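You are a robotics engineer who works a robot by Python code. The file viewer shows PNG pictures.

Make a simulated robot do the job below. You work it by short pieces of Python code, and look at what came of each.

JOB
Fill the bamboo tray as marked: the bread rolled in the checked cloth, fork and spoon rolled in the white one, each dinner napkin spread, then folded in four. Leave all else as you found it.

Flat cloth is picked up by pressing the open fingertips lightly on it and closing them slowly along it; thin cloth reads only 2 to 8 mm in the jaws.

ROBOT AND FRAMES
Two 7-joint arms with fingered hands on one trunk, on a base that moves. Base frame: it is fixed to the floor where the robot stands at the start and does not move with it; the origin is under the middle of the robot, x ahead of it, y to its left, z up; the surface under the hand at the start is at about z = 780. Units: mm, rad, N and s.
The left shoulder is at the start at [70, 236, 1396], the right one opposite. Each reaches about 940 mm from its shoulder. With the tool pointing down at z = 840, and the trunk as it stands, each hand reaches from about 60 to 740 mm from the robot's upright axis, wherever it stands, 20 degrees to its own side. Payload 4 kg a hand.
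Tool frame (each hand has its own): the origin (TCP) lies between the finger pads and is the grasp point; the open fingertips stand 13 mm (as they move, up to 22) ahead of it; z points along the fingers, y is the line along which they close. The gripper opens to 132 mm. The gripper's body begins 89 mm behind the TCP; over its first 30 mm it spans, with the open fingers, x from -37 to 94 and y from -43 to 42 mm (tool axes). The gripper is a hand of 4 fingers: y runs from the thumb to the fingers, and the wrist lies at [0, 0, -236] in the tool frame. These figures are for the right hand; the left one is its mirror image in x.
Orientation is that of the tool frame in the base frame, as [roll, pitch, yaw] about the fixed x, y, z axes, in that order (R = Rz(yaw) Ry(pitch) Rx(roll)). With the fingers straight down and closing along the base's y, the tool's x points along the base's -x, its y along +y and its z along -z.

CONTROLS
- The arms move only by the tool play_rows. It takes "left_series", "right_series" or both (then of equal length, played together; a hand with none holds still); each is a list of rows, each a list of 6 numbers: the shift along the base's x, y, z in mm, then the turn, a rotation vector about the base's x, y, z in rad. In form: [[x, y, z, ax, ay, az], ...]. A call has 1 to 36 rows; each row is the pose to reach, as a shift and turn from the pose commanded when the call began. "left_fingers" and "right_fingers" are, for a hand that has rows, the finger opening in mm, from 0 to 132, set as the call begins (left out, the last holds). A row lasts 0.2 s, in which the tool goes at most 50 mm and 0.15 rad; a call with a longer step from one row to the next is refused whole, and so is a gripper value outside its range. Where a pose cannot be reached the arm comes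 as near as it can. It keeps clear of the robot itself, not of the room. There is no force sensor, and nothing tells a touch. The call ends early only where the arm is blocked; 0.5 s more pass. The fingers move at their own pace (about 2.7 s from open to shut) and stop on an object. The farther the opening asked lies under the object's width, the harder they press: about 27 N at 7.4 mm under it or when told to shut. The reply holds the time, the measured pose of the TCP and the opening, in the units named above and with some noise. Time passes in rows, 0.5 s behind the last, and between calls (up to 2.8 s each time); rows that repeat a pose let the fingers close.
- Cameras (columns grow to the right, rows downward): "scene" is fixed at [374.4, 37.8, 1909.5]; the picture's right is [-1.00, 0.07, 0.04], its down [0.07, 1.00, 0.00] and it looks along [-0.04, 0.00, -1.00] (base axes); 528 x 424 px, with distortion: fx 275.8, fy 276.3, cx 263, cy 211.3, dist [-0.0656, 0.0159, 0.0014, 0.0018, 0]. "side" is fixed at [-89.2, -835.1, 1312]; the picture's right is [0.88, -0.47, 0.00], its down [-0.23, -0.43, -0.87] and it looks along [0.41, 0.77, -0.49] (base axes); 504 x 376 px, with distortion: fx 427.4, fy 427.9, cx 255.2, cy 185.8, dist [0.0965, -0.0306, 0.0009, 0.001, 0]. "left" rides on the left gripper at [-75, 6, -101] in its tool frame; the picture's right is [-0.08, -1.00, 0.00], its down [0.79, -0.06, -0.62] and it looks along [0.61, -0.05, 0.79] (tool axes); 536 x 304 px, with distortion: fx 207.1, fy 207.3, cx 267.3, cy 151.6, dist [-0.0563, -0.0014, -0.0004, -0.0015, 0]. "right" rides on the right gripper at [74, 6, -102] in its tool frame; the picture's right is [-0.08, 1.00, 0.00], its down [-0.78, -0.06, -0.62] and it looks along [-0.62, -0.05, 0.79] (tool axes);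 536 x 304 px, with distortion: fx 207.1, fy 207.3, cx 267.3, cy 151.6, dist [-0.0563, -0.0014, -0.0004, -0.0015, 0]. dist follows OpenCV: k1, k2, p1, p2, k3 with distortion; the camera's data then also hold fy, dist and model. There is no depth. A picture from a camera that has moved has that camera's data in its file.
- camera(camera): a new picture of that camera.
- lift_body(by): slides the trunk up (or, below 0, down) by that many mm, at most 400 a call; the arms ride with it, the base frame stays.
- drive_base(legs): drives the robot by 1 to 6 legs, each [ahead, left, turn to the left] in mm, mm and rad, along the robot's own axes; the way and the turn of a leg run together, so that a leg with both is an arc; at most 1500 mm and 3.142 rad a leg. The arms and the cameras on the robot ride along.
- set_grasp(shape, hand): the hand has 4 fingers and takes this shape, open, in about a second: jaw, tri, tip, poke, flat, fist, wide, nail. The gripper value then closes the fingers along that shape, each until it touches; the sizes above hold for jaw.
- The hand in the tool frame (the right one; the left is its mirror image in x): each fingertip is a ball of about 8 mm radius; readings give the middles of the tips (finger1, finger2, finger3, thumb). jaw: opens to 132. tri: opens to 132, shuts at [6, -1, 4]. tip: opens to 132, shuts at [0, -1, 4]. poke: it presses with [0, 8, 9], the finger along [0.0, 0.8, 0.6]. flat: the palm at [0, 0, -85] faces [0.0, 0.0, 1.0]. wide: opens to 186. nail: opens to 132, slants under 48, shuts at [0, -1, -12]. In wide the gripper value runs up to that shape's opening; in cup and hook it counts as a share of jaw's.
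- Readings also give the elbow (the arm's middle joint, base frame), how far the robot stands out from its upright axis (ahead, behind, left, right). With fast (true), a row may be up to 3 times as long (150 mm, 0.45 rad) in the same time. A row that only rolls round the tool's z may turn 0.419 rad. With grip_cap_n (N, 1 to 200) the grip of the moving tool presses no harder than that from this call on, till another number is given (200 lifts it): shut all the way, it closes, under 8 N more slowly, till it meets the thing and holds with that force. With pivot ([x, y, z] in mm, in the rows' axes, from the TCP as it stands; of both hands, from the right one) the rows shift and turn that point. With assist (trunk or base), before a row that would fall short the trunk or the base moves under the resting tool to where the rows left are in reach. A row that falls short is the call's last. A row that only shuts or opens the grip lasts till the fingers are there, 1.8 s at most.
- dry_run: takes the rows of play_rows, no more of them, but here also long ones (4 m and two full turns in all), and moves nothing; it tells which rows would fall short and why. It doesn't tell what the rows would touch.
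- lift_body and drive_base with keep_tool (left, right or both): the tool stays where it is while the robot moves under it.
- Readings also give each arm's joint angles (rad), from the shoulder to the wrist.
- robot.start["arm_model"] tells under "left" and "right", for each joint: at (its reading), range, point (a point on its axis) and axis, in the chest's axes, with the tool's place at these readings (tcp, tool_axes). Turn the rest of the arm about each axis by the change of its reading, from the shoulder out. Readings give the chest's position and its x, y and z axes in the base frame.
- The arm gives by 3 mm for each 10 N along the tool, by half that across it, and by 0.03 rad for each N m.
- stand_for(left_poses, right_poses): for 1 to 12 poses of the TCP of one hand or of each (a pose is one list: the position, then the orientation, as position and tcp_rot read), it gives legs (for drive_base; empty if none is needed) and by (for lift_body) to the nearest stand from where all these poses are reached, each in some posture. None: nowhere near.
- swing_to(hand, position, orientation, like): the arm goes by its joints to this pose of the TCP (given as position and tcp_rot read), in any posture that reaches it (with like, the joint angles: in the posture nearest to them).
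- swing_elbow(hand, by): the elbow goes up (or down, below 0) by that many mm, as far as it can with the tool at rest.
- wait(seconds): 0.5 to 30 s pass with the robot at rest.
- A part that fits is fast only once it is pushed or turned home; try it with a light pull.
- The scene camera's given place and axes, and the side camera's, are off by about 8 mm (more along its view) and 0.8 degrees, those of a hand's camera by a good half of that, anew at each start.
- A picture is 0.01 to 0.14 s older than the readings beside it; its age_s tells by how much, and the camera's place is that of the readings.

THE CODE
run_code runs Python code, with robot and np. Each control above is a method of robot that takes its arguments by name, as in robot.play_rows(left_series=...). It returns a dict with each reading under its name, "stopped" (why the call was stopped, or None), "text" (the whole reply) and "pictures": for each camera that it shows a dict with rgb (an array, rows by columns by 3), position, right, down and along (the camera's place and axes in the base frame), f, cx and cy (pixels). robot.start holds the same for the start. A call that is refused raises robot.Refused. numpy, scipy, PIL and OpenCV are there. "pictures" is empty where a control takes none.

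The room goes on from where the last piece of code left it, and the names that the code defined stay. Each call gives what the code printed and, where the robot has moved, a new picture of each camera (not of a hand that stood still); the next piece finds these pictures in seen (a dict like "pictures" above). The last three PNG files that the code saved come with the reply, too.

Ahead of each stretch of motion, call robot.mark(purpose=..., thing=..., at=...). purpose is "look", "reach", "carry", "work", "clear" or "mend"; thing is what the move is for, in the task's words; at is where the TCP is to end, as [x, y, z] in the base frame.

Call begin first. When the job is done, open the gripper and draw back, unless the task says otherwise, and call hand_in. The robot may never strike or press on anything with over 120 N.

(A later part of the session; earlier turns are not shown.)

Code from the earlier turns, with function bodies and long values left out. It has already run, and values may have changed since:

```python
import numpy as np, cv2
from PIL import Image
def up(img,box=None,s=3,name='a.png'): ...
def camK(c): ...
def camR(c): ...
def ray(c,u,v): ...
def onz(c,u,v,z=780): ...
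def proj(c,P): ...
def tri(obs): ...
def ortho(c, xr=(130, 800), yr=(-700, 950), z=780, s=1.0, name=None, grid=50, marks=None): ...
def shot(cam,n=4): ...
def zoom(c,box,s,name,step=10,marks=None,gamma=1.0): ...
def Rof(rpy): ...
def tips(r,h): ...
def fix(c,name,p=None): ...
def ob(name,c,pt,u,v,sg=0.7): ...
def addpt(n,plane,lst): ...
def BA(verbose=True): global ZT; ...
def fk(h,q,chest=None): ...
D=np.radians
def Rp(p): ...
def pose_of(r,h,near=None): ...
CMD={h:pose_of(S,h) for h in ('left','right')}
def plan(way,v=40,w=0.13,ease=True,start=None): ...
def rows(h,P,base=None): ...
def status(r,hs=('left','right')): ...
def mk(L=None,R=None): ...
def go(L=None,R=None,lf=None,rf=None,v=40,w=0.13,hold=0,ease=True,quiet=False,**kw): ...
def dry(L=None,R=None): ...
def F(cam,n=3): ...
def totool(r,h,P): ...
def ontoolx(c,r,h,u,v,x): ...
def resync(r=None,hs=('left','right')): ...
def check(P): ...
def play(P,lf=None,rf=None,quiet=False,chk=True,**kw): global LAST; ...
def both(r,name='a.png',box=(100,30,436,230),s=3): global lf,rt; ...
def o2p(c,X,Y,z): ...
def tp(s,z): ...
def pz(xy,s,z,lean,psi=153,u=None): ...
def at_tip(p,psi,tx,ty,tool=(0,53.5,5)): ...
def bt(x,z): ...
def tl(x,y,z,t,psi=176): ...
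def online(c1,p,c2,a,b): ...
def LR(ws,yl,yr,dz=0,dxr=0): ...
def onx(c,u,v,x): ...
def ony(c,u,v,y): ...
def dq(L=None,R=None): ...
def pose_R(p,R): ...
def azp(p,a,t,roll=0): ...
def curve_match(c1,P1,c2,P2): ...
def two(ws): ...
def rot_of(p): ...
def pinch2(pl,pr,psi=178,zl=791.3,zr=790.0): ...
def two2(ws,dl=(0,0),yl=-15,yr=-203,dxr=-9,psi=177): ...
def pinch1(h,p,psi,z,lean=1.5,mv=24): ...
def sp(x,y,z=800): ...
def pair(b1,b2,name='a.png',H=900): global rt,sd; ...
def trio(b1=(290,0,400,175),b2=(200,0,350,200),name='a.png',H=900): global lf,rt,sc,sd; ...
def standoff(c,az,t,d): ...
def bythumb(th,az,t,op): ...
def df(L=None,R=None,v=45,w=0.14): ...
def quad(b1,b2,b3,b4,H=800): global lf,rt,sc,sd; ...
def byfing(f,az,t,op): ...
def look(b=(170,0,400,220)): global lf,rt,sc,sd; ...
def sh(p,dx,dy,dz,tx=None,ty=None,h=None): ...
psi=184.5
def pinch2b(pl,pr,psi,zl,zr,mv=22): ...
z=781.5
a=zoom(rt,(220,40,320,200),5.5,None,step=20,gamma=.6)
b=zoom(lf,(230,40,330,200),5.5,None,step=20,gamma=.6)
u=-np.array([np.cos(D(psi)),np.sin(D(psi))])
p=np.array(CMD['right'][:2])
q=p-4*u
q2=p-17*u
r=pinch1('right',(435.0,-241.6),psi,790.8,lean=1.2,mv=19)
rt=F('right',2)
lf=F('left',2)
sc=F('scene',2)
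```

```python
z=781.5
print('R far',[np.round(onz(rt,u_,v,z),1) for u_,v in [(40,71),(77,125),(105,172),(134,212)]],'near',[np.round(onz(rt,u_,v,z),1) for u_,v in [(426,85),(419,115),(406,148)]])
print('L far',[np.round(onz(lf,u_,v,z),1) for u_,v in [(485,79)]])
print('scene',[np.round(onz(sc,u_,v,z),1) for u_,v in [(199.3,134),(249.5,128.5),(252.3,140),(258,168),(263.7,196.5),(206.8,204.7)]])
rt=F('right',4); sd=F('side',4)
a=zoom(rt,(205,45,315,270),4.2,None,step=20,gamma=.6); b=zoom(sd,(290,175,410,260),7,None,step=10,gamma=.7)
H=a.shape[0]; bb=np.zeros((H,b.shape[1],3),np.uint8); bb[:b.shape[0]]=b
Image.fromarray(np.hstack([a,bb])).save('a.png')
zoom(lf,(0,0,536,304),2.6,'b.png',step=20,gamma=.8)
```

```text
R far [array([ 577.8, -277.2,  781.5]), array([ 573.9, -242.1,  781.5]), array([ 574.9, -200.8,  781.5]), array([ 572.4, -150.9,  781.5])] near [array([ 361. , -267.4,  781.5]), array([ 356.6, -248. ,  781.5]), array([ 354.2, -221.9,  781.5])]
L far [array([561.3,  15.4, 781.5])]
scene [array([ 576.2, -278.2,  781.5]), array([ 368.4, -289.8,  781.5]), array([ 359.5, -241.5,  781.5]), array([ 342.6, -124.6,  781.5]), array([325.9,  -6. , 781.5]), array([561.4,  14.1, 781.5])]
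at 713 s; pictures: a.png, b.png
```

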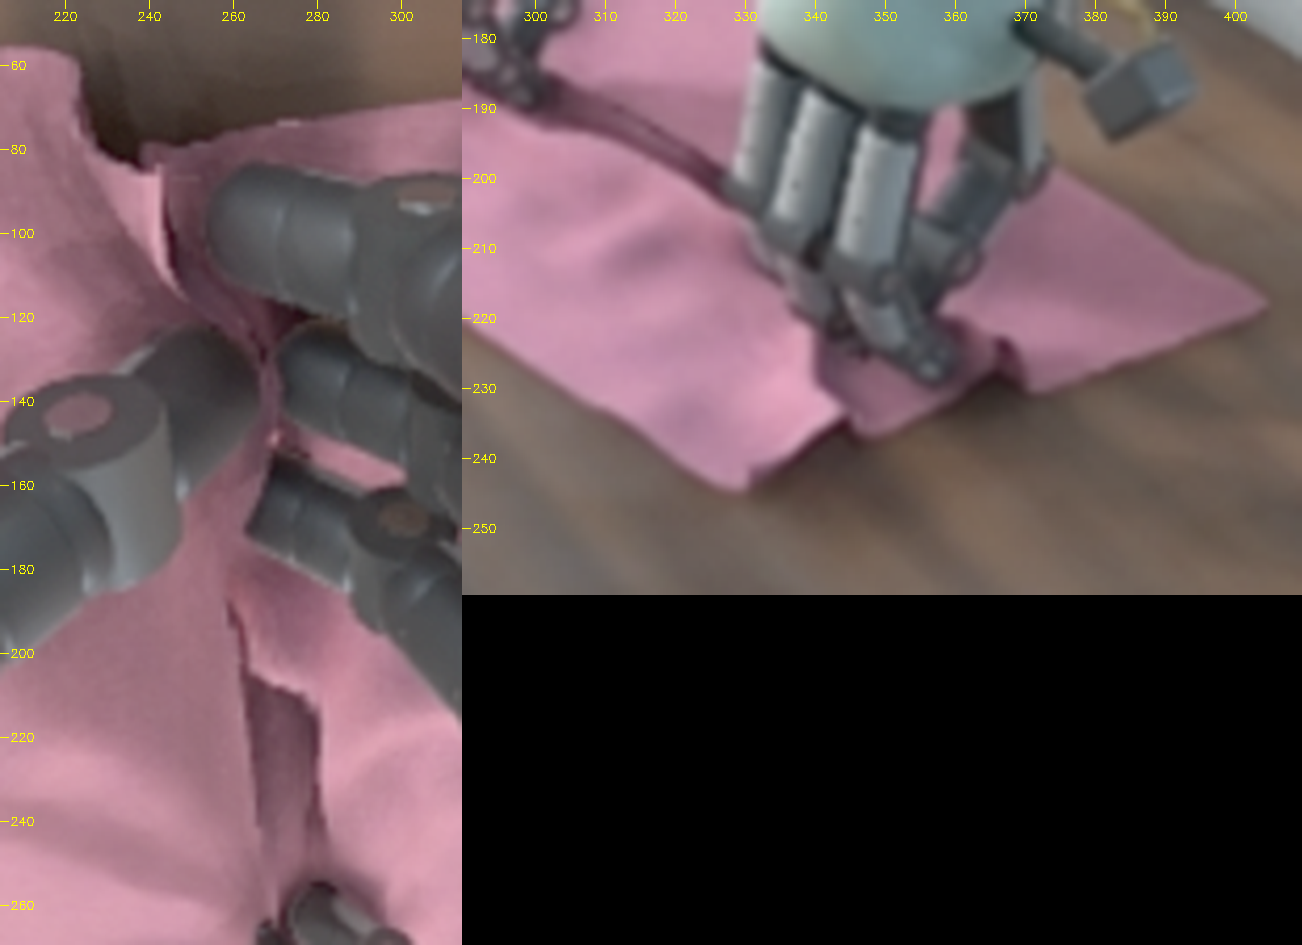

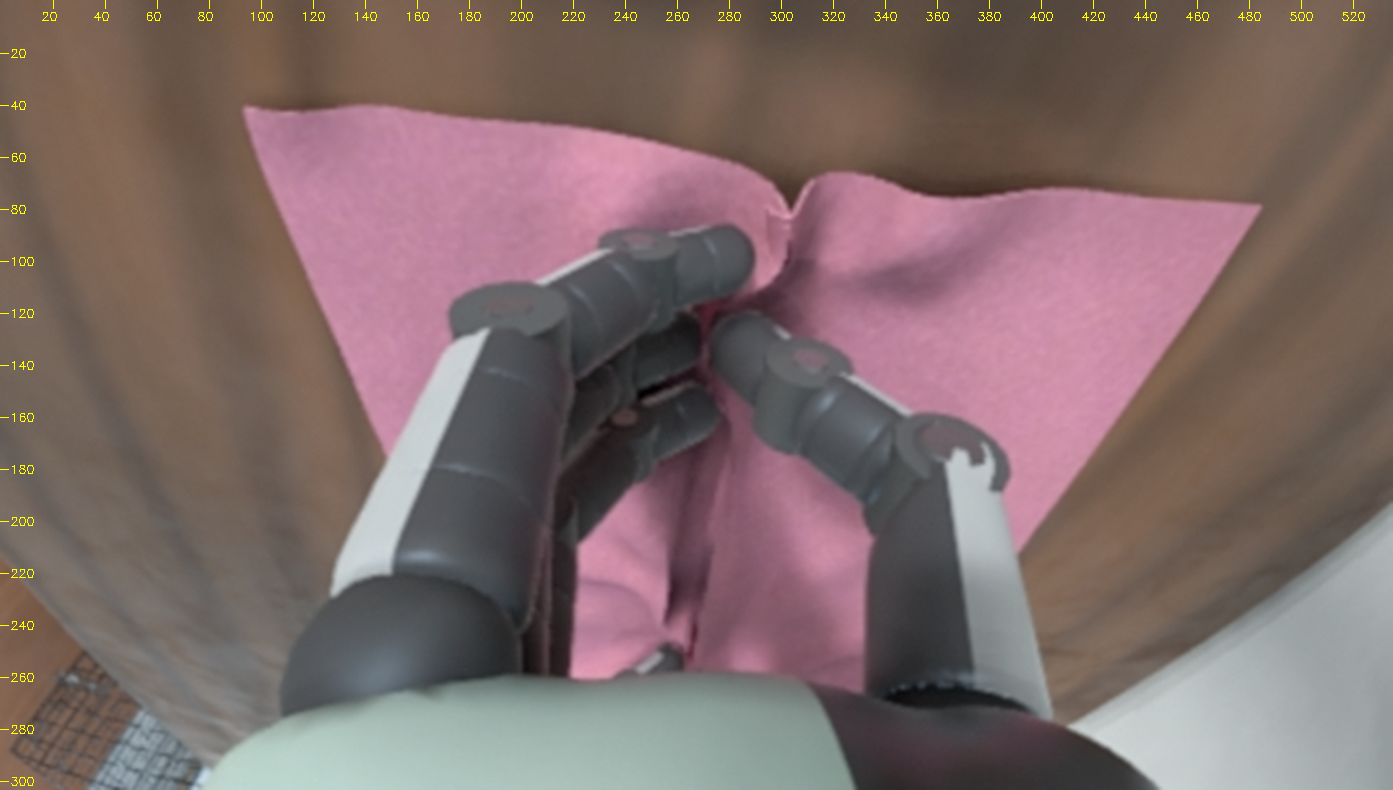

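```python
L0=CMD['left'].copy(); R0=CMD['right'].copy(); print(L0,R0)
u=-np.array([np.cos(D(psi)),np.sin(D(psi))])
def fw(ws):
    return dict(L=[[L0[0]+w[0]*u[0],L0[1]+w[0]*u[1],w[1],psi,0,w[2]] for w in ws],R=[[R0[0]+w[0]*u[0],R0[1]+w[0]*u[1],w[1],psi,0,w[2]] for w in ws])
robot.mark(purpose='work',thing='pink napkin, first fold',at=[487,-37,945])
print(df(**fw([(2,815,1),(20,880,0),(50,943,0)])))
r=go(**fw([(2,815,1)]),v=6,quiet=True); print(r.get('left_opening'),r.get('right_opening'))
r=go(**fw([(20,880,0),(50,943,0)]),v=14,hold=1)
rt=F('right',2); lf=F('left',2); sd=F('side',2)
zoom(sd,(270,110,430,260),6,'a.png',step=10,gamma=.8)
a=zoom(rt,(180,0,360,304),3.3,None,step=20,gamma=.7); b=zoom(lf,(180,0,360,304),3.3,None,step=20,gamma=.7)
Image.fromarray(np.hstack([a,b])).save('b.png')
```

```text
[437.5 -40.8 791.  184.5   0.    2. ] [ 453.9 -240.1  790.8  184.5   -0.1    1.2]
('OK', 4)
None None
left at [487.5 -37.8 942.9 184.5  -0.1   0.1] err [ 0.2 -0.9 -0.1  0.  -0.1  0.1] w 0.0 q [1.47, 0.05, -1.88, 1.44, -1.25, -0.06, -0.1] elb [ 414.  224. 1350.]
   tips [[-22.6, -1.2, 3.6], [0.3, 8.2, 5.1], [23.1, 2.0, 4.1], [-0.1, -8.4, 1.9]]
right at [ 501.8 -236.9  944.4  184.7    0.     0.2] err [-2.  -0.7  1.4  0.2  0.   0.2] w 0.3 q [1.43, 0.75, -1.8, 1.72, -1.26, -0.15, -0.69] elb [ 338. -449. 1350.]
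   tips [[22.6, 1.3, 4.3], [0.0, 8.4, 5.6], [-22.9, 0.5, 3.6], [-0.2, -9.3, 1.8]]
at 718 s; pictures: scene, right, left, side, a.png, b.png
```

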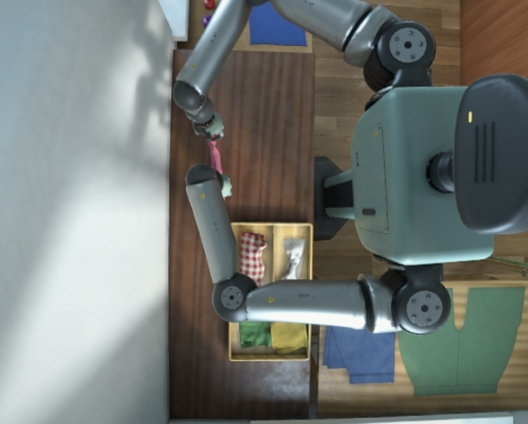

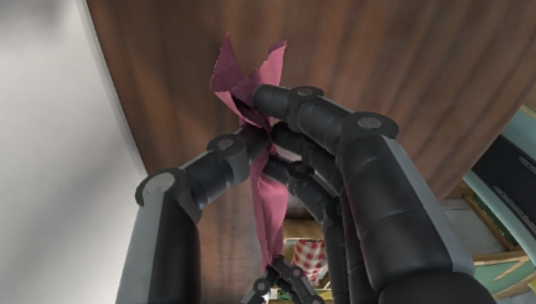

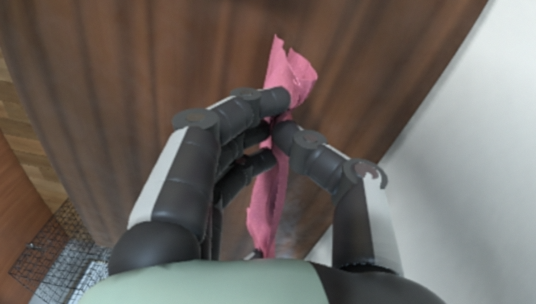

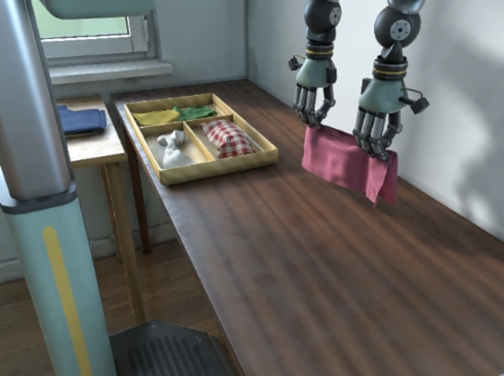

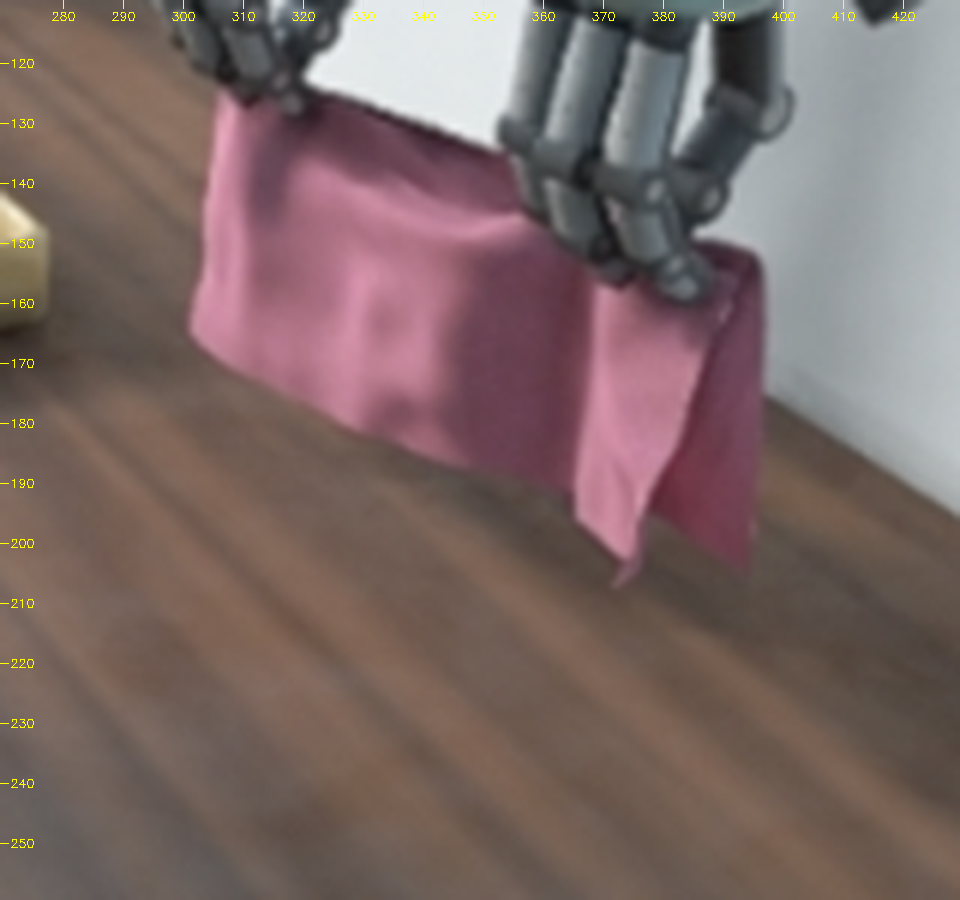

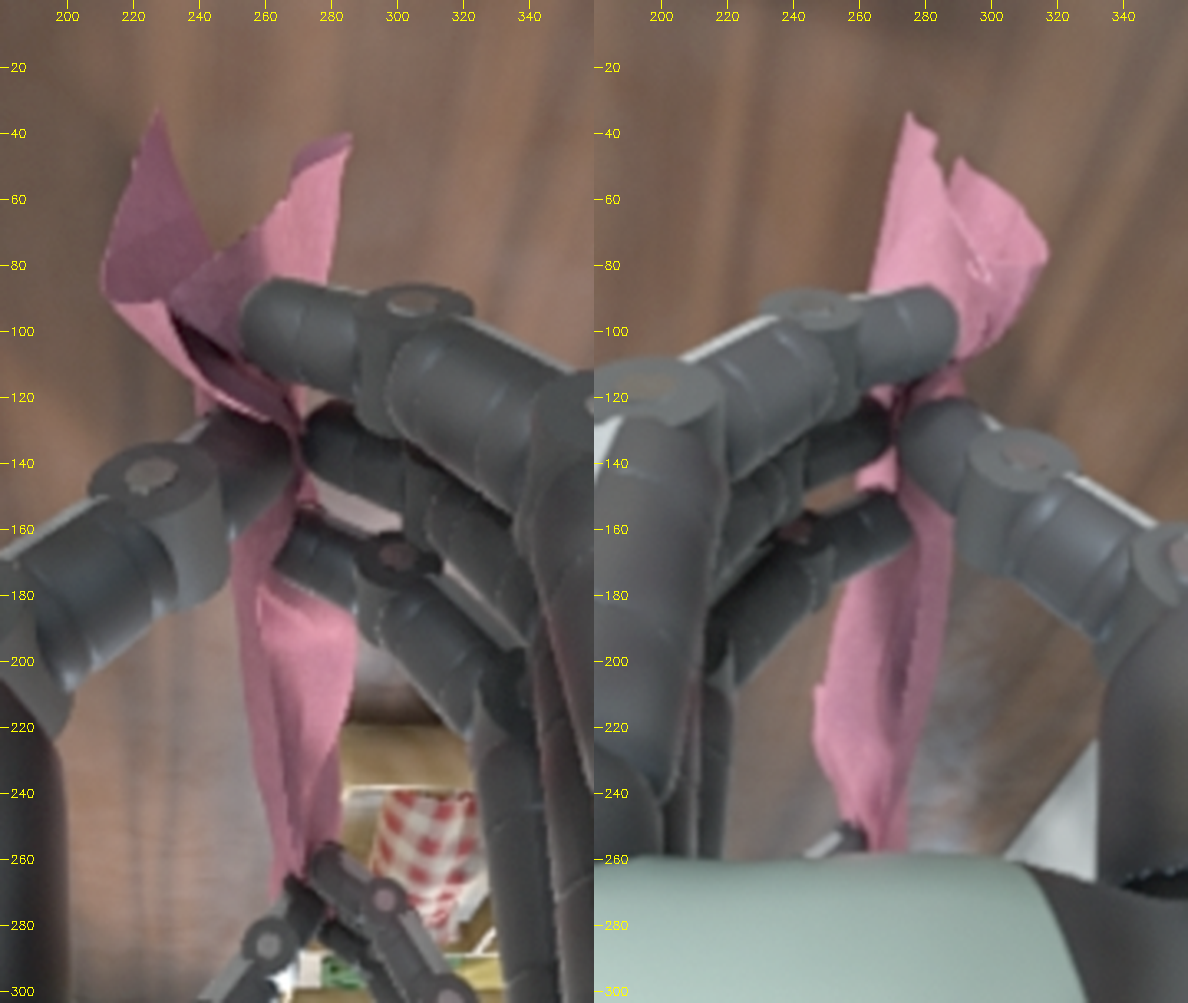

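```python
print('NR',tri([(rt,286,40),(sd,372,207)]),'NR2',tri([(rt,269,48),(sd,376.5,203)]),'FR',tri([(rt,227,33),(sd,394,205)]))
print('NL',tri([(lf,275,34),(sd,301,165)]))
print([np.round(onz(lf,290,48,z)) for z in (805,815,825)])
print([np.round(onx(sd,u_,v,490)) for u_,v in [(310,172),(330,181),(345,187),(365,192)]])
```

```text
NR (array([ 484.5, -267.7,  831.2]), [0.5326015050139653, 0.5326015050141059]) NR2 (array([ 500.7, -261.6,  833.4]), [1.2529776272394686, 1.2529776272395883]) FR (array([ 540.5, -272.7,  822.7]), [1.2709384530958894, 1.2709384530957735])
NL (array([486.2,   2.6, 809.1]), [0.05626195114077276, 0.05626195114056953])
[array([505.,  -9., 805.]), array([504.,  -7., 815.]), array([503.,  -5., 825.])]
[array([490., -34., 804.]), array([ 490., -117.,  818.]), array([ 490., -172.,  830.]), array([ 490., -237.,  850.])]
at 718 s; pictures: none, as the robot has not moved
```

```python
T=fw([(38,914,-4),(4,880,-7),(-64,814,-15),(-96,802,-18)])
print(df(**T))
r=go(**T,v=12)
sd=F('side',2); sc=F('scene',2); rt=F('right',2); lf=F('left',2)
zoom(sd,(230,150,400,270),6,'a.png',step=10,gamma=.8); zoom(sc,(195,110,295,215),7,'b.png',step=10)
```

```text
('OK', 5)
left at [341.8 -47.9 802.6 184.5   0.1 -17.8] err [ 0.1  0.5  0.6 -0.   0.1  0.2] w 0.0 q [1.14, -0.1, -2.16, 1.64, -1.13, -0.77, 0.29] elb [ 377.  176. 1237.]
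   tips [[-22.6, -1.2, 3.6], [0.3, 8.2, 5.1], [23.1, 2.0, 4.1], [-0.1, -8.4, 1.9]]
right at [ 357.2 -249.3  803.2  184.9    0.   -17.9] err [-1.  -1.7  1.2  0.4  0.   0.1] w 0.3 q [1.02, 0.97, -2.07, 2.03, -0.43, -0.88, -1.03] elb [ 248. -507. 1270.]
   tips [[22.6, 1.3, 4.3], [0.0, 8.4, 5.6], [-22.9, 0.5, 3.6], [-0.2, -9.3, 1.8]]
at 722 s; pictures: scene, right, left, side, a.png, b.png
```

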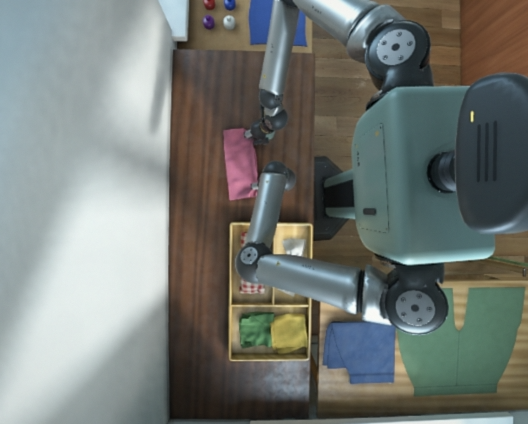

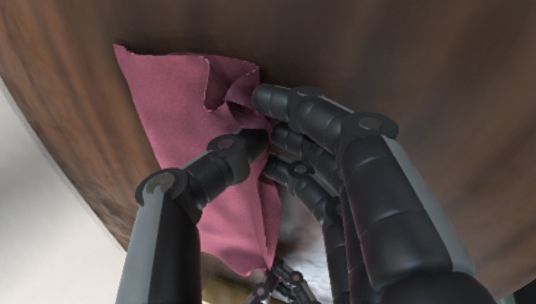

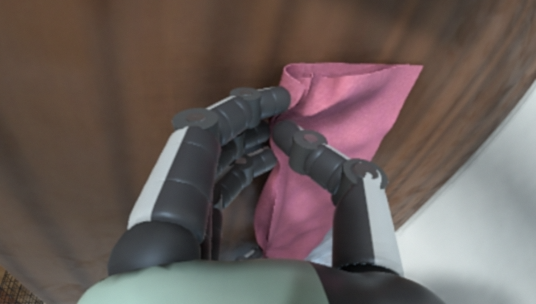

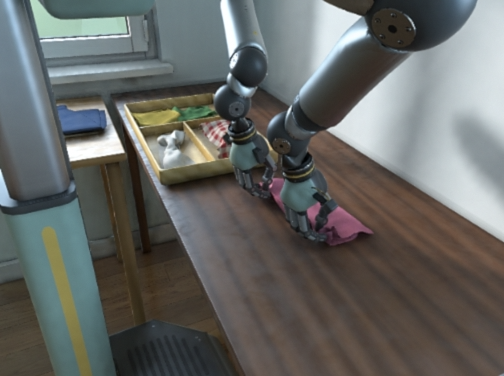

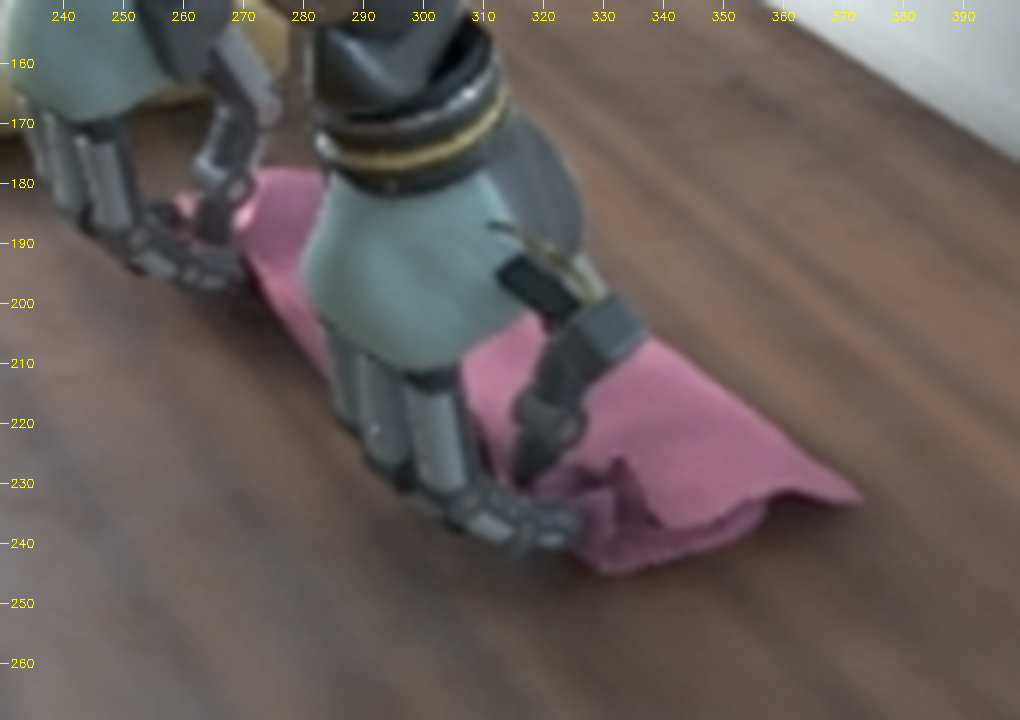

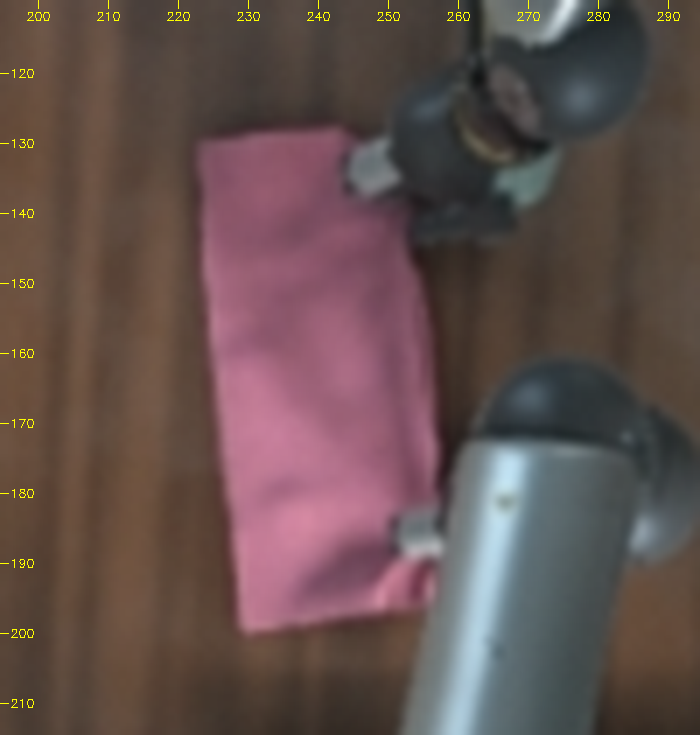

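```python
robot.mark(purpose='clear',thing='pink napkin',at=[330,-250,880])
L1=CMD['left'].copy(); R1=CMD['right'].copy()
r=go(L=[sh(L1,-16,-1,2)],R=[sh(R1,-16,-1,2)],lf=32,rf=32,v=4.5,ease=False,hold=1,quiet=True)
print(tips(r,'left'),tips(r,'right'))
Lw=[sh(L1,-34,-2,4,0,-14),sh(L1,-44,-3,22,0,-10),sh(L1,-30,-3,70,0,-3)]
Rw=[sh(R1,-36,-3,1,0,-12),sh(R1,-50,-4,16,0,-10),sh(R1,-40,-20,70,0,-3)]
print(df(L=Lw,R=Rw))
r=go(L=Lw,R=Rw,v=13,quiet=True)
sd=F('side',2); sc=F('scene',2); rt=F('right',2); lf=F('left',2)
a=zoom(rt,(80,40,330,270),3.2,None,step=20,gamma=.8); b=zoom(lf,(200,40,450,270),3.2,None,step=20,gamma=.8)
Image.fromarray(np.hstack([a,b])).save('a.png'); zoom(sd,(230,150,400,270),6,'b.png',step=10,gamma=.8)
```

```text
[[302.5 -27.5 791.7]
 [304.1 -51.3 792.3]
 [306.8 -73.9 792.9]
 [351.1 -47.2 810.1]] [[ 320.9 -272.9  793.3]
 [ 318.8 -250.8  792.3]
 [ 318.3 -228.3  790.5]
 [ 365.9 -246.6  809.4]]
('OK', 3)
at 726 s; pictures: scene, right, left, side, a.png, b.png
```

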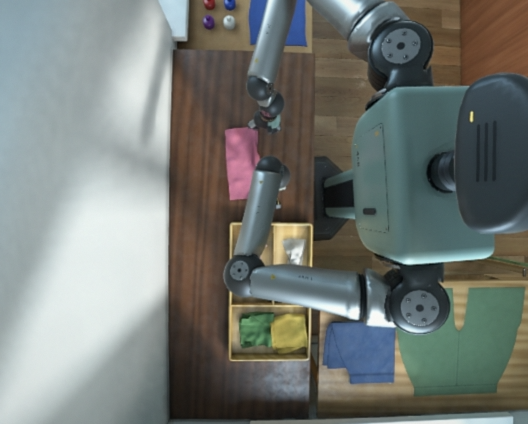

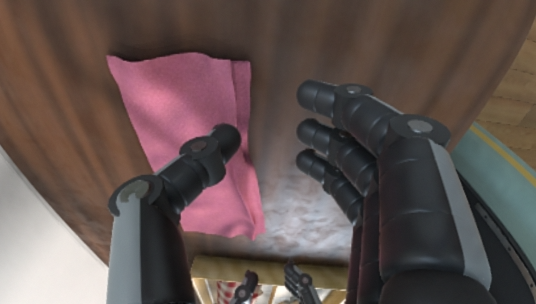

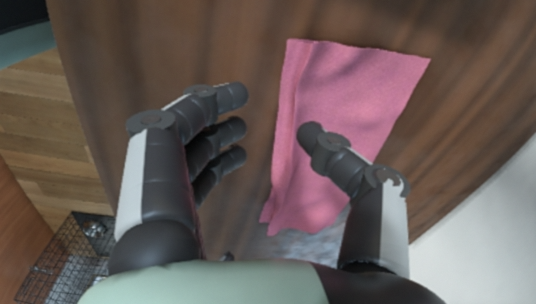

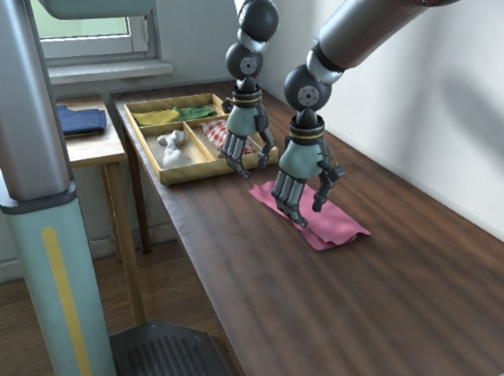

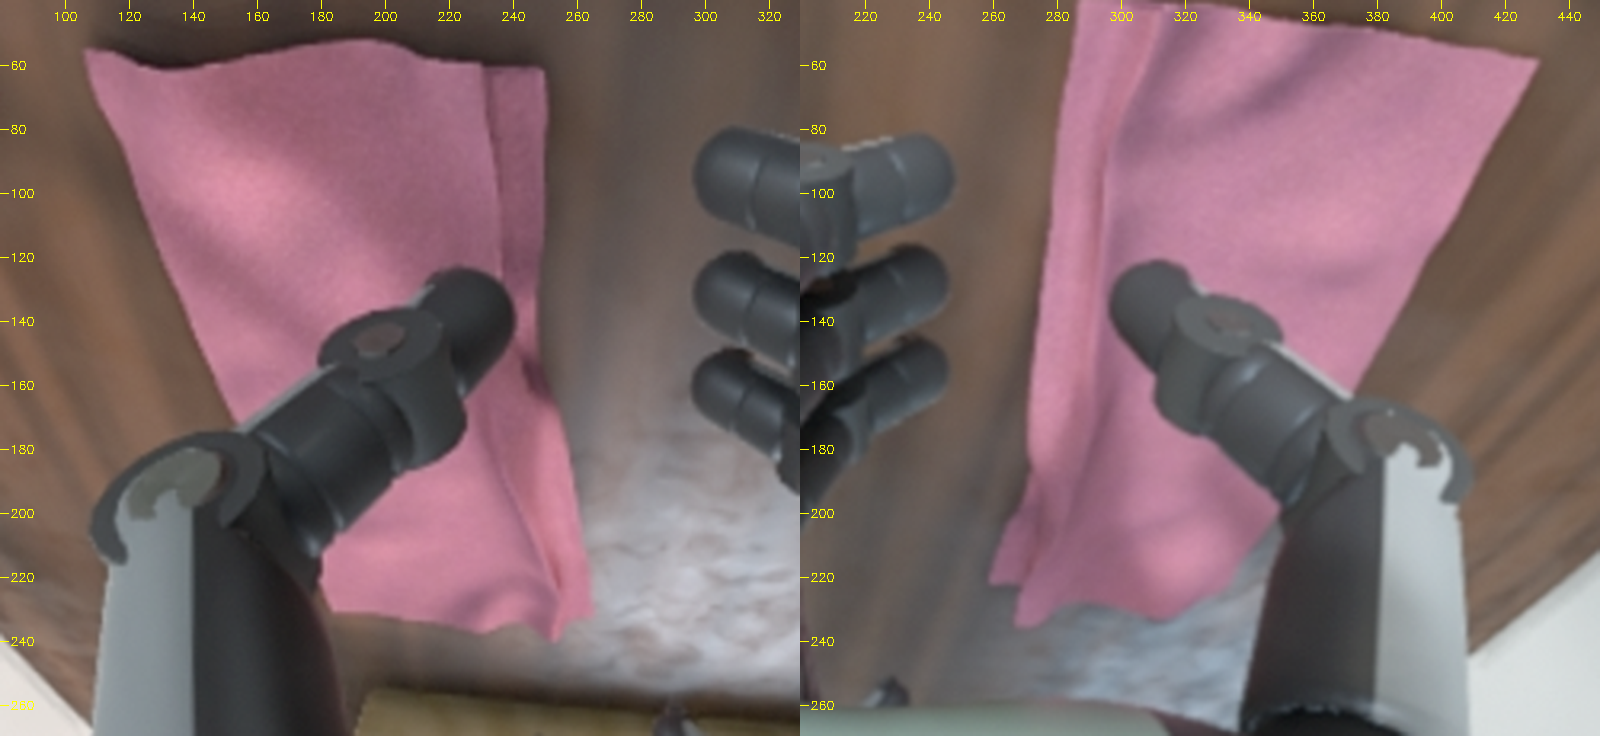

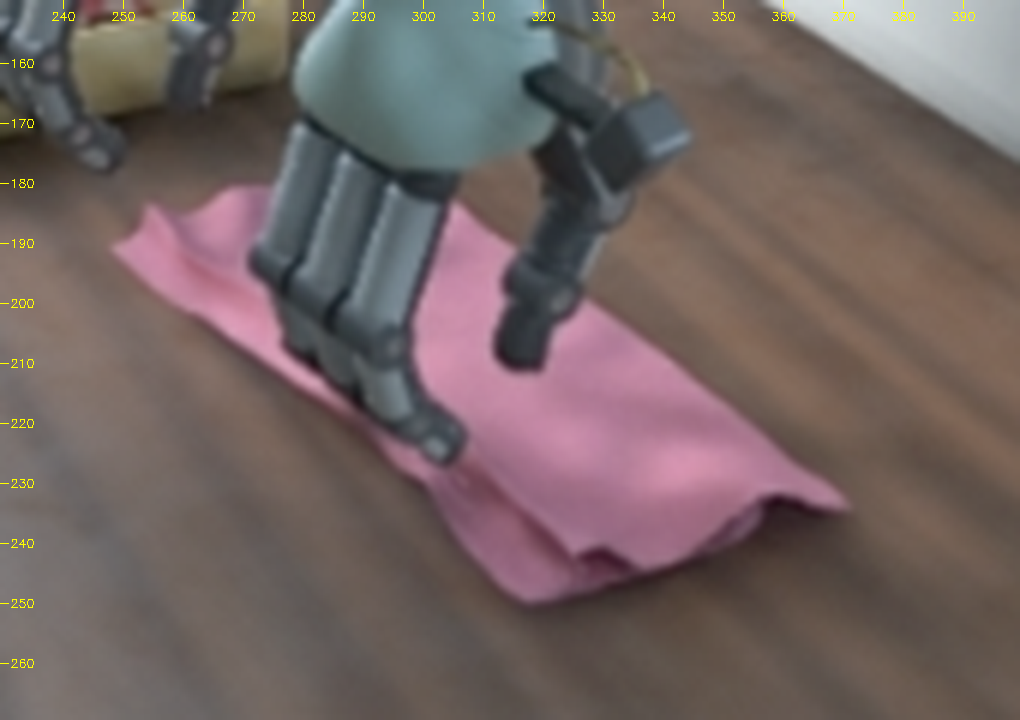

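```python
print('R',[np.round(onz(rt,u_,v,784),1) for u_,v in [(106,55),(160,58),(250,61),(248,140),(265,232),(150,168)]])
print('L',[np.round(onz(lf,u_,v,784),1) for u_,v in [(287,39),(360,46),(431,58),(372,160),(275,130),(271,180)]])
print('side',[np.round(onz(sd,u_,v,783),1) for u_,v in [(371,234.5),(318,250),(248,191),(355,238)]])
print(tri([(rt,106,55),(sd,371,234.5)]),tri([(rt,250,61),(sd,318,250)]),tri([(rt,230,59),(sd,325,243)]),tri([(lf,287,39),(sd,248,191)]))
zoom(sc,(205,115,285,210),8,'a.png',step=10); zoom(sc,(222,295,322,368),9,'b.png',step=10)
```

```text
R [array([ 468.6, -291.4,  784. ]), array([ 416.9, -287.9,  784. ]), array([ 336. , -285.7,  784. ]), array([ 342.1, -201.9,  784. ]), array([323.6, -15.5, 784. ]), array([ 474., -152.,  784.])]
L [array([325.3,  -7.4, 784. ]), array([392. ,  -1.7, 784. ]), array([468.,   2., 784.]), array([ 468.7, -129. ,  784. ]), array([ 332. , -100.2,  784. ]), array([ 341.4, -180.1,  784. ])]
side [array([ 467.4, -294. ,  783. ]), array([ 339.6, -286. ,  783. ]), array([321.9, -12.8, 783. ]), array([ 430.2, -288.4,  783. ])]
(array([ 471.6, -290.4,  779.7]), [0.49129306062913136, 0.49129306062919254]) (array([ 337. , -286.9,  784.9]), [1.483998481113644, 1.4839984811136064]) (array([ 350.3, -291.5,  800.3]), [0.6045126647251379, 0.6045126647252632]) (array([325.3,  -7.7, 779.7]), [0.7616341775151796, 0.7616341775151995])
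at 726 s; pictures: a.png, b.png
```

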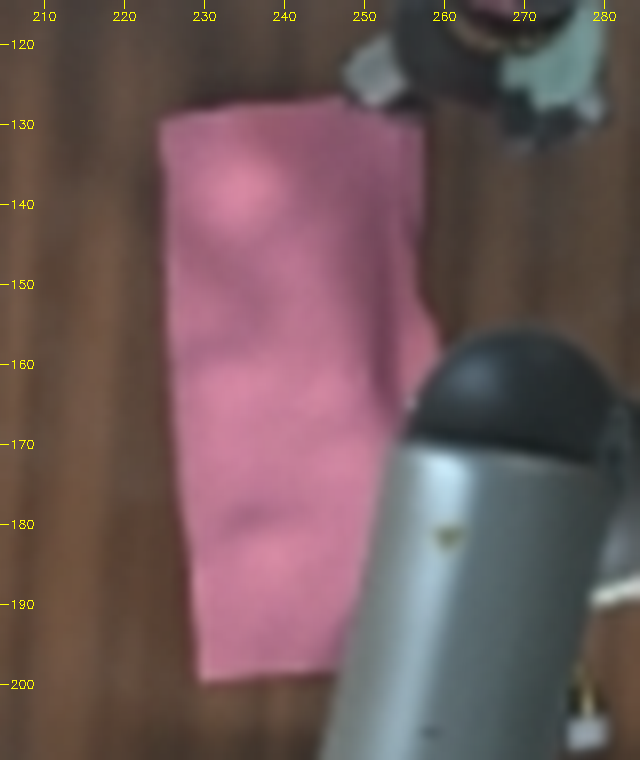

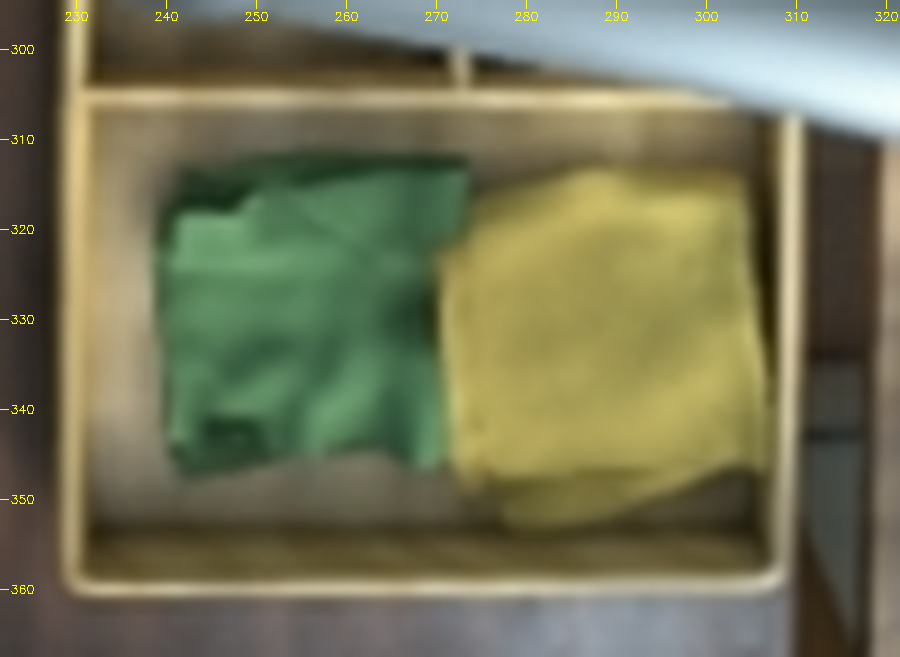

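```python
robot.mark(purpose='reach',thing='pink napkin, second fold',at=[403,-143,793])
Lw=[[360,-90,872,140,0,0],[400,-138,840,96,0,0],[403,-143,815,91.5,1,0]]
Rw=[[305,-345,905,184,0,0],[300,-405,940,182,0,0],[300,-430,960,180,0,0]]
print(df(L=Lw,R=Rw))
r=go(L=Lw,R=Rw,lf=60,rf=60,v=28,w=0.13,hold=1); print(tips(r,'left'))
lf=F('left',2); sd=F('side',2)
zoom(lf,(0,0,536,304),2.6,'a.png',step=20,gamma=.8)
```

```text
('OK', 12)
left at [ 404.1 -142.9  816.4   91.8    1.1   -0.1] err [ 1.1  0.1  1.4  0.3  0.1 -0.1] w 59.3 q [1.17, -0.31, -2.01, 1.04, -1.13, -0.19, -1.72] elb [ 360.  102. 1257.]
   tips [[-22.7, 37.0, 5.1], [0.8, 37.7, 5.1], [22.1, 38.5, 4.7], [0.4, -39.5, 3.9]]
right at [ 300.7 -430.   961.8  180.2   -0.1   -0. ] err [ 0.7  0.   1.8  0.2 -0.1 -0. ] w 59.2 q [1.4, 1.6, -1.85, 2.22, -1.19, -0.27, -1.0] elb [  88. -585. 1386.]
   tips [[23.0, 37.6, 4.9], [-0.5, 36.1, 5.0], [-23.7, 37.4, 6.5], [-0.1, -40.2, 3.2]]
[[ 425.7 -105.1  812.1]
 [ 402.2 -105.2  812. ]
 [ 380.8 -105.   812.4]
 [ 404.9 -182.3  811.8]]
at 729 s; pictures: scene, right, left, side, a.png
```

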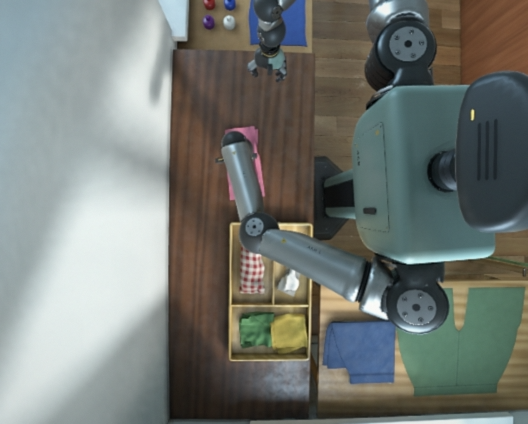

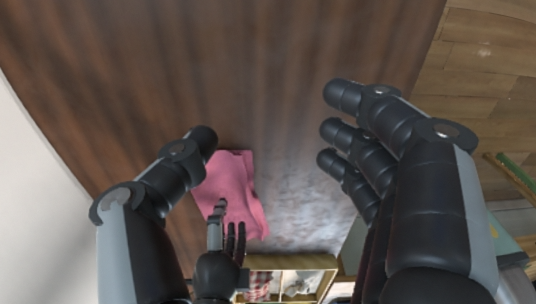

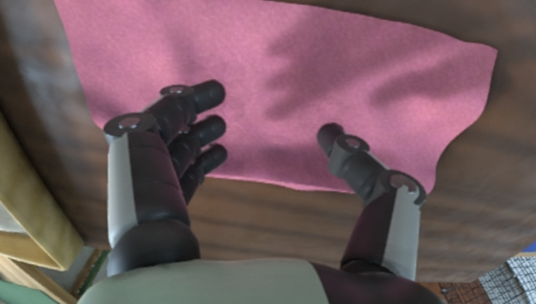

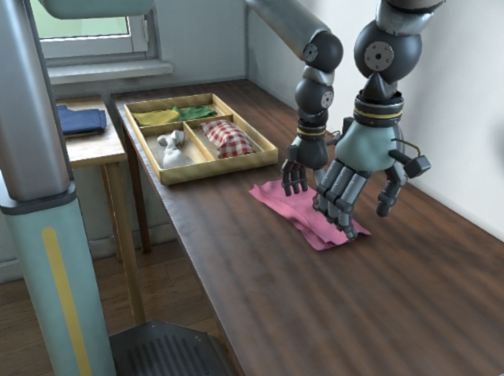

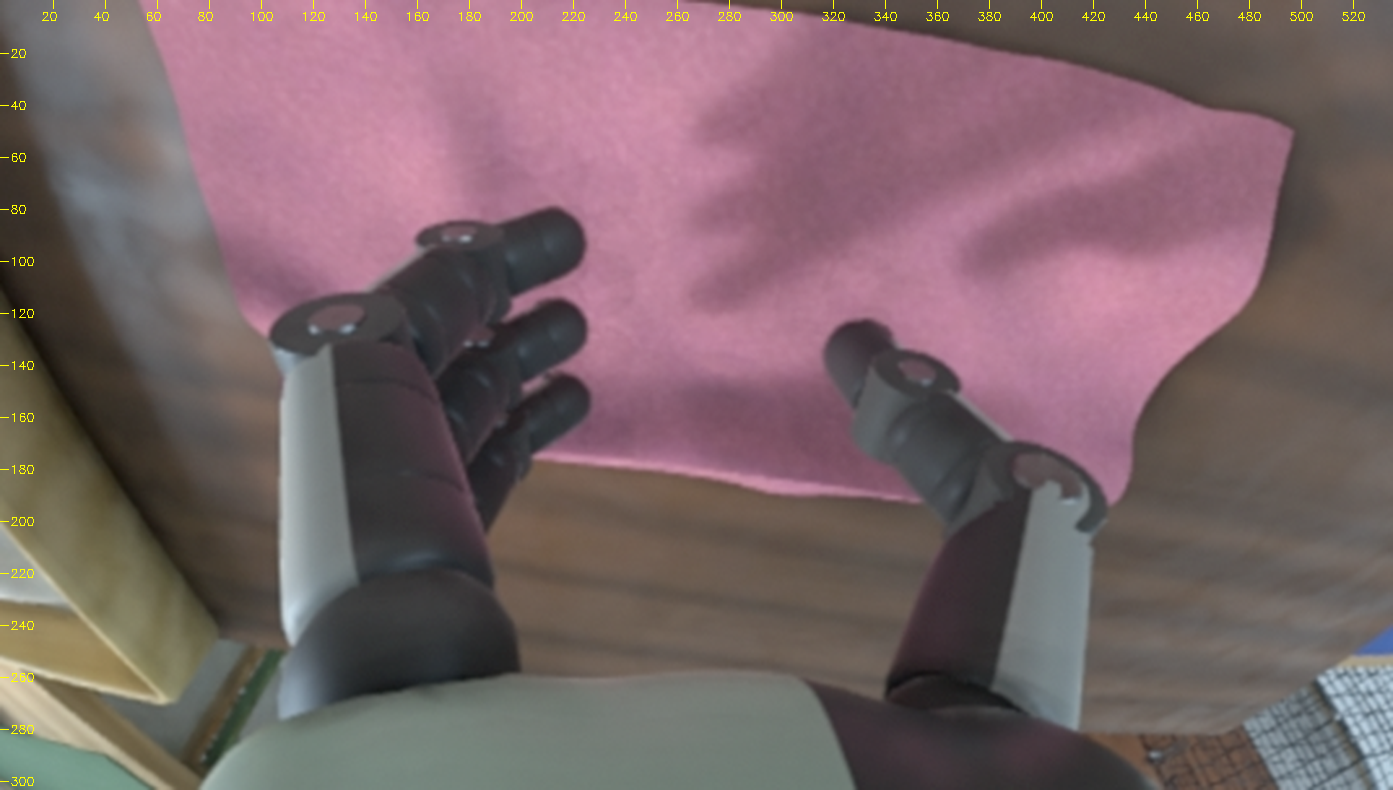

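```python
print('left end',[np.round(onz(lf,u_,v,784),1) for u_,v in [(57,2),(74,55),(87,100)]],'right end',[np.round(onz(lf,u_,v,785),1) for u_,v in [(497,50),(490,85),(445,150),(436,170)]])
robot.mark(purpose='work',thing='pink napkin, second fold',at=[403,-171,793])
r=pinch1('left',(402,-144.5),91.5,792.3,lean=1,mv=27)
lf=F('left',2); sd=F('side',2); rt=F('right',2)
zoom(lf,(0,0,536,304),2.6,'a.png',step=20,gamma=.8); zoom(rt,(170,130,290,270),6,'b.png',step=20,gamma=.8)
```

```text
left end [array([464.4,  -5.3, 784. ]), array([432.3,  -4.8, 784. ]), array([398.6,  -1.4, 784. ])] right end [array([ 472. , -286.5,  785. ]), array([ 449.3, -298.4,  785. ]), array([ 389.6, -299.6,  785. ]), array([ 366.4, -306.1,  785. ])]
[[ 423.2 -107.4  790.6]
 [ 399.7 -107.4  790.5]
 [ 378.4 -107.2  790.9]
 [ 402.7 -183.3  791.4]]
left hand would fall short: row 5, 6, 7, 8, 9, 10, 11 (row 5: the arm would meet the robot's body; short by 6.0 mm and 0.0 rad; the last pose is in reach with the trunk moved by -50.0 mm; with assist the robot looks for a place from which the rows are in reach)
left fingertips at the last pose, as now bent (base frame): [[425.0, -134.0, 788.0], [402.0, -133.0, 788.0], [379.0, -134.0, 788.0], [404.0, -209.0, 789.0]]
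Traceback (most recent call last):
  File "code283", line 3, in <module>
    r=pinch1('left',(402,-144.5),91.5,792.3,lean=1,mv=27)
  File "code152", line 10, in pinch1
    r=go(**{k:[[a[0],a[1],z,psi,tx,ty]],f:0},v=3.5,ease=False,hold=3,grip_cap_n=7.5); print(tips(r,h)); return r
  File "code7", line 72, in go
    return play(P,lf,rf,quiet,**kw)
  File "code17", line 10, in play
    if not ok: print(t); raise RuntimeError('dry run: not in reach, nothing moved')
                         ^^^^^^^^^^^^^^^^^^^^^^^^^^^^^^^^^^^^^^^^^^^^^^^^^^^^^^^^^^
RuntimeError: dry run: not in reach, nothing moved
at 731 s; pictures: scene, left, side
```

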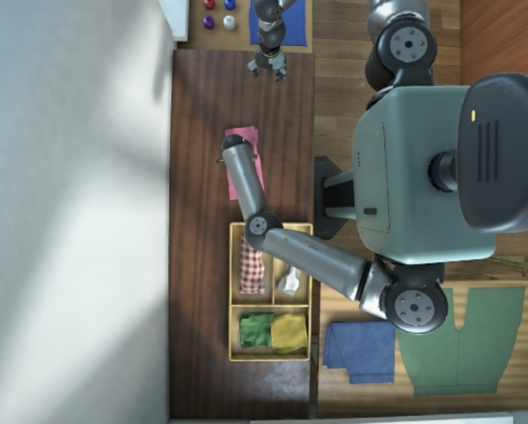

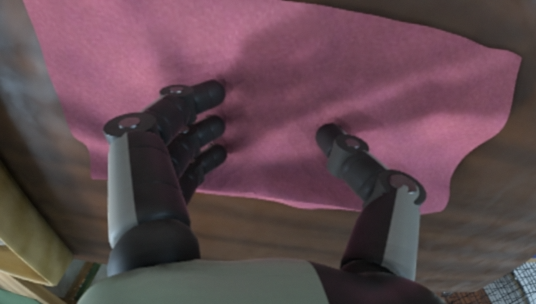

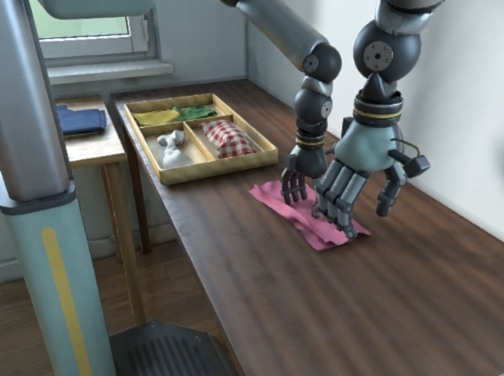

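```python
for y,tx in [(-165,0),(-165,-1),(-162,0),(-162,-1),(-168,-2),(-158,0)]:
    print(y,tx,df(L=[[402.5,y,792.3,91.5,tx,0]],v=3.5))
```

```text
-165 0 (6, "left hand would fall short: row 6 (row 6: the arm would meet the robot's body; short by 6.0 mm and 0.0 rad; the last pose is in reach with the trunk moved by -50.0 mm; with assist the robot looks for ")
-165 -1 ('OK', 6)
-162 0 ('OK', 6)
-162 -1 ('OK', 6)
-168 -2 ('OK', 7)
-158 0 ('OK', 4)
at 731 s; pictures: scene, side
```

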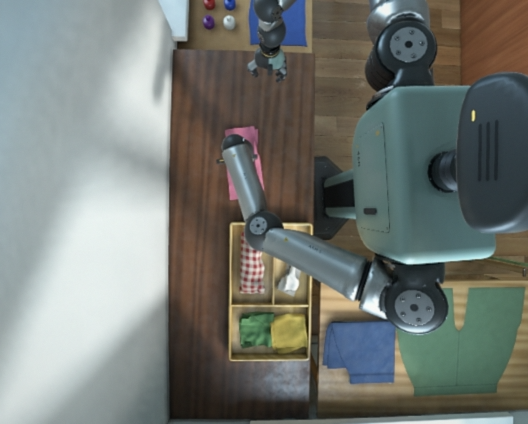

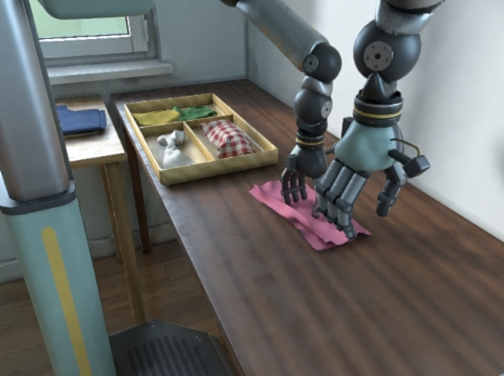

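```python
r=go(L=[[402.5,-162,792.3,91.5,-0.3,0]],lf=0,v=2.5,ease=False,hold=4,grip_cap_n=7.5); print(tips(r,'left'))
lf=F('left',2); sd=F('side',2); rt=F('right',2)
zoom(lf,(0,0,536,304),2.6,'a.png',step=20,gamma=.8); zoom(rt,(170,130,290,270),6,'b.png',step=20,gamma=.8)
```

```text
left at [ 403.1 -163.9  795.1   91.7   -0.5   -0. ] err [ 0.6 -1.9  2.8  0.2 -0.2 -0. ] w 2.2 q [1.09, -0.36, -1.98, 0.89, -1.1, -0.21, -1.82] elb [ 342.   89. 1236.]
   tips [[-23.0, 4.1, 4.7], [0.0, 7.8, 5.4], [23.2, 7.9, 4.5], [-0.3, -13.0, 3.3]]
[[ 426.  -159.2  790.4]
 [ 402.9 -156.2  789.6]
 [ 379.7 -156.7  790.5]
 [ 403.8 -176.9  791.9]]
at 735 s; pictures: scene, left, side, a.png, b.png
```

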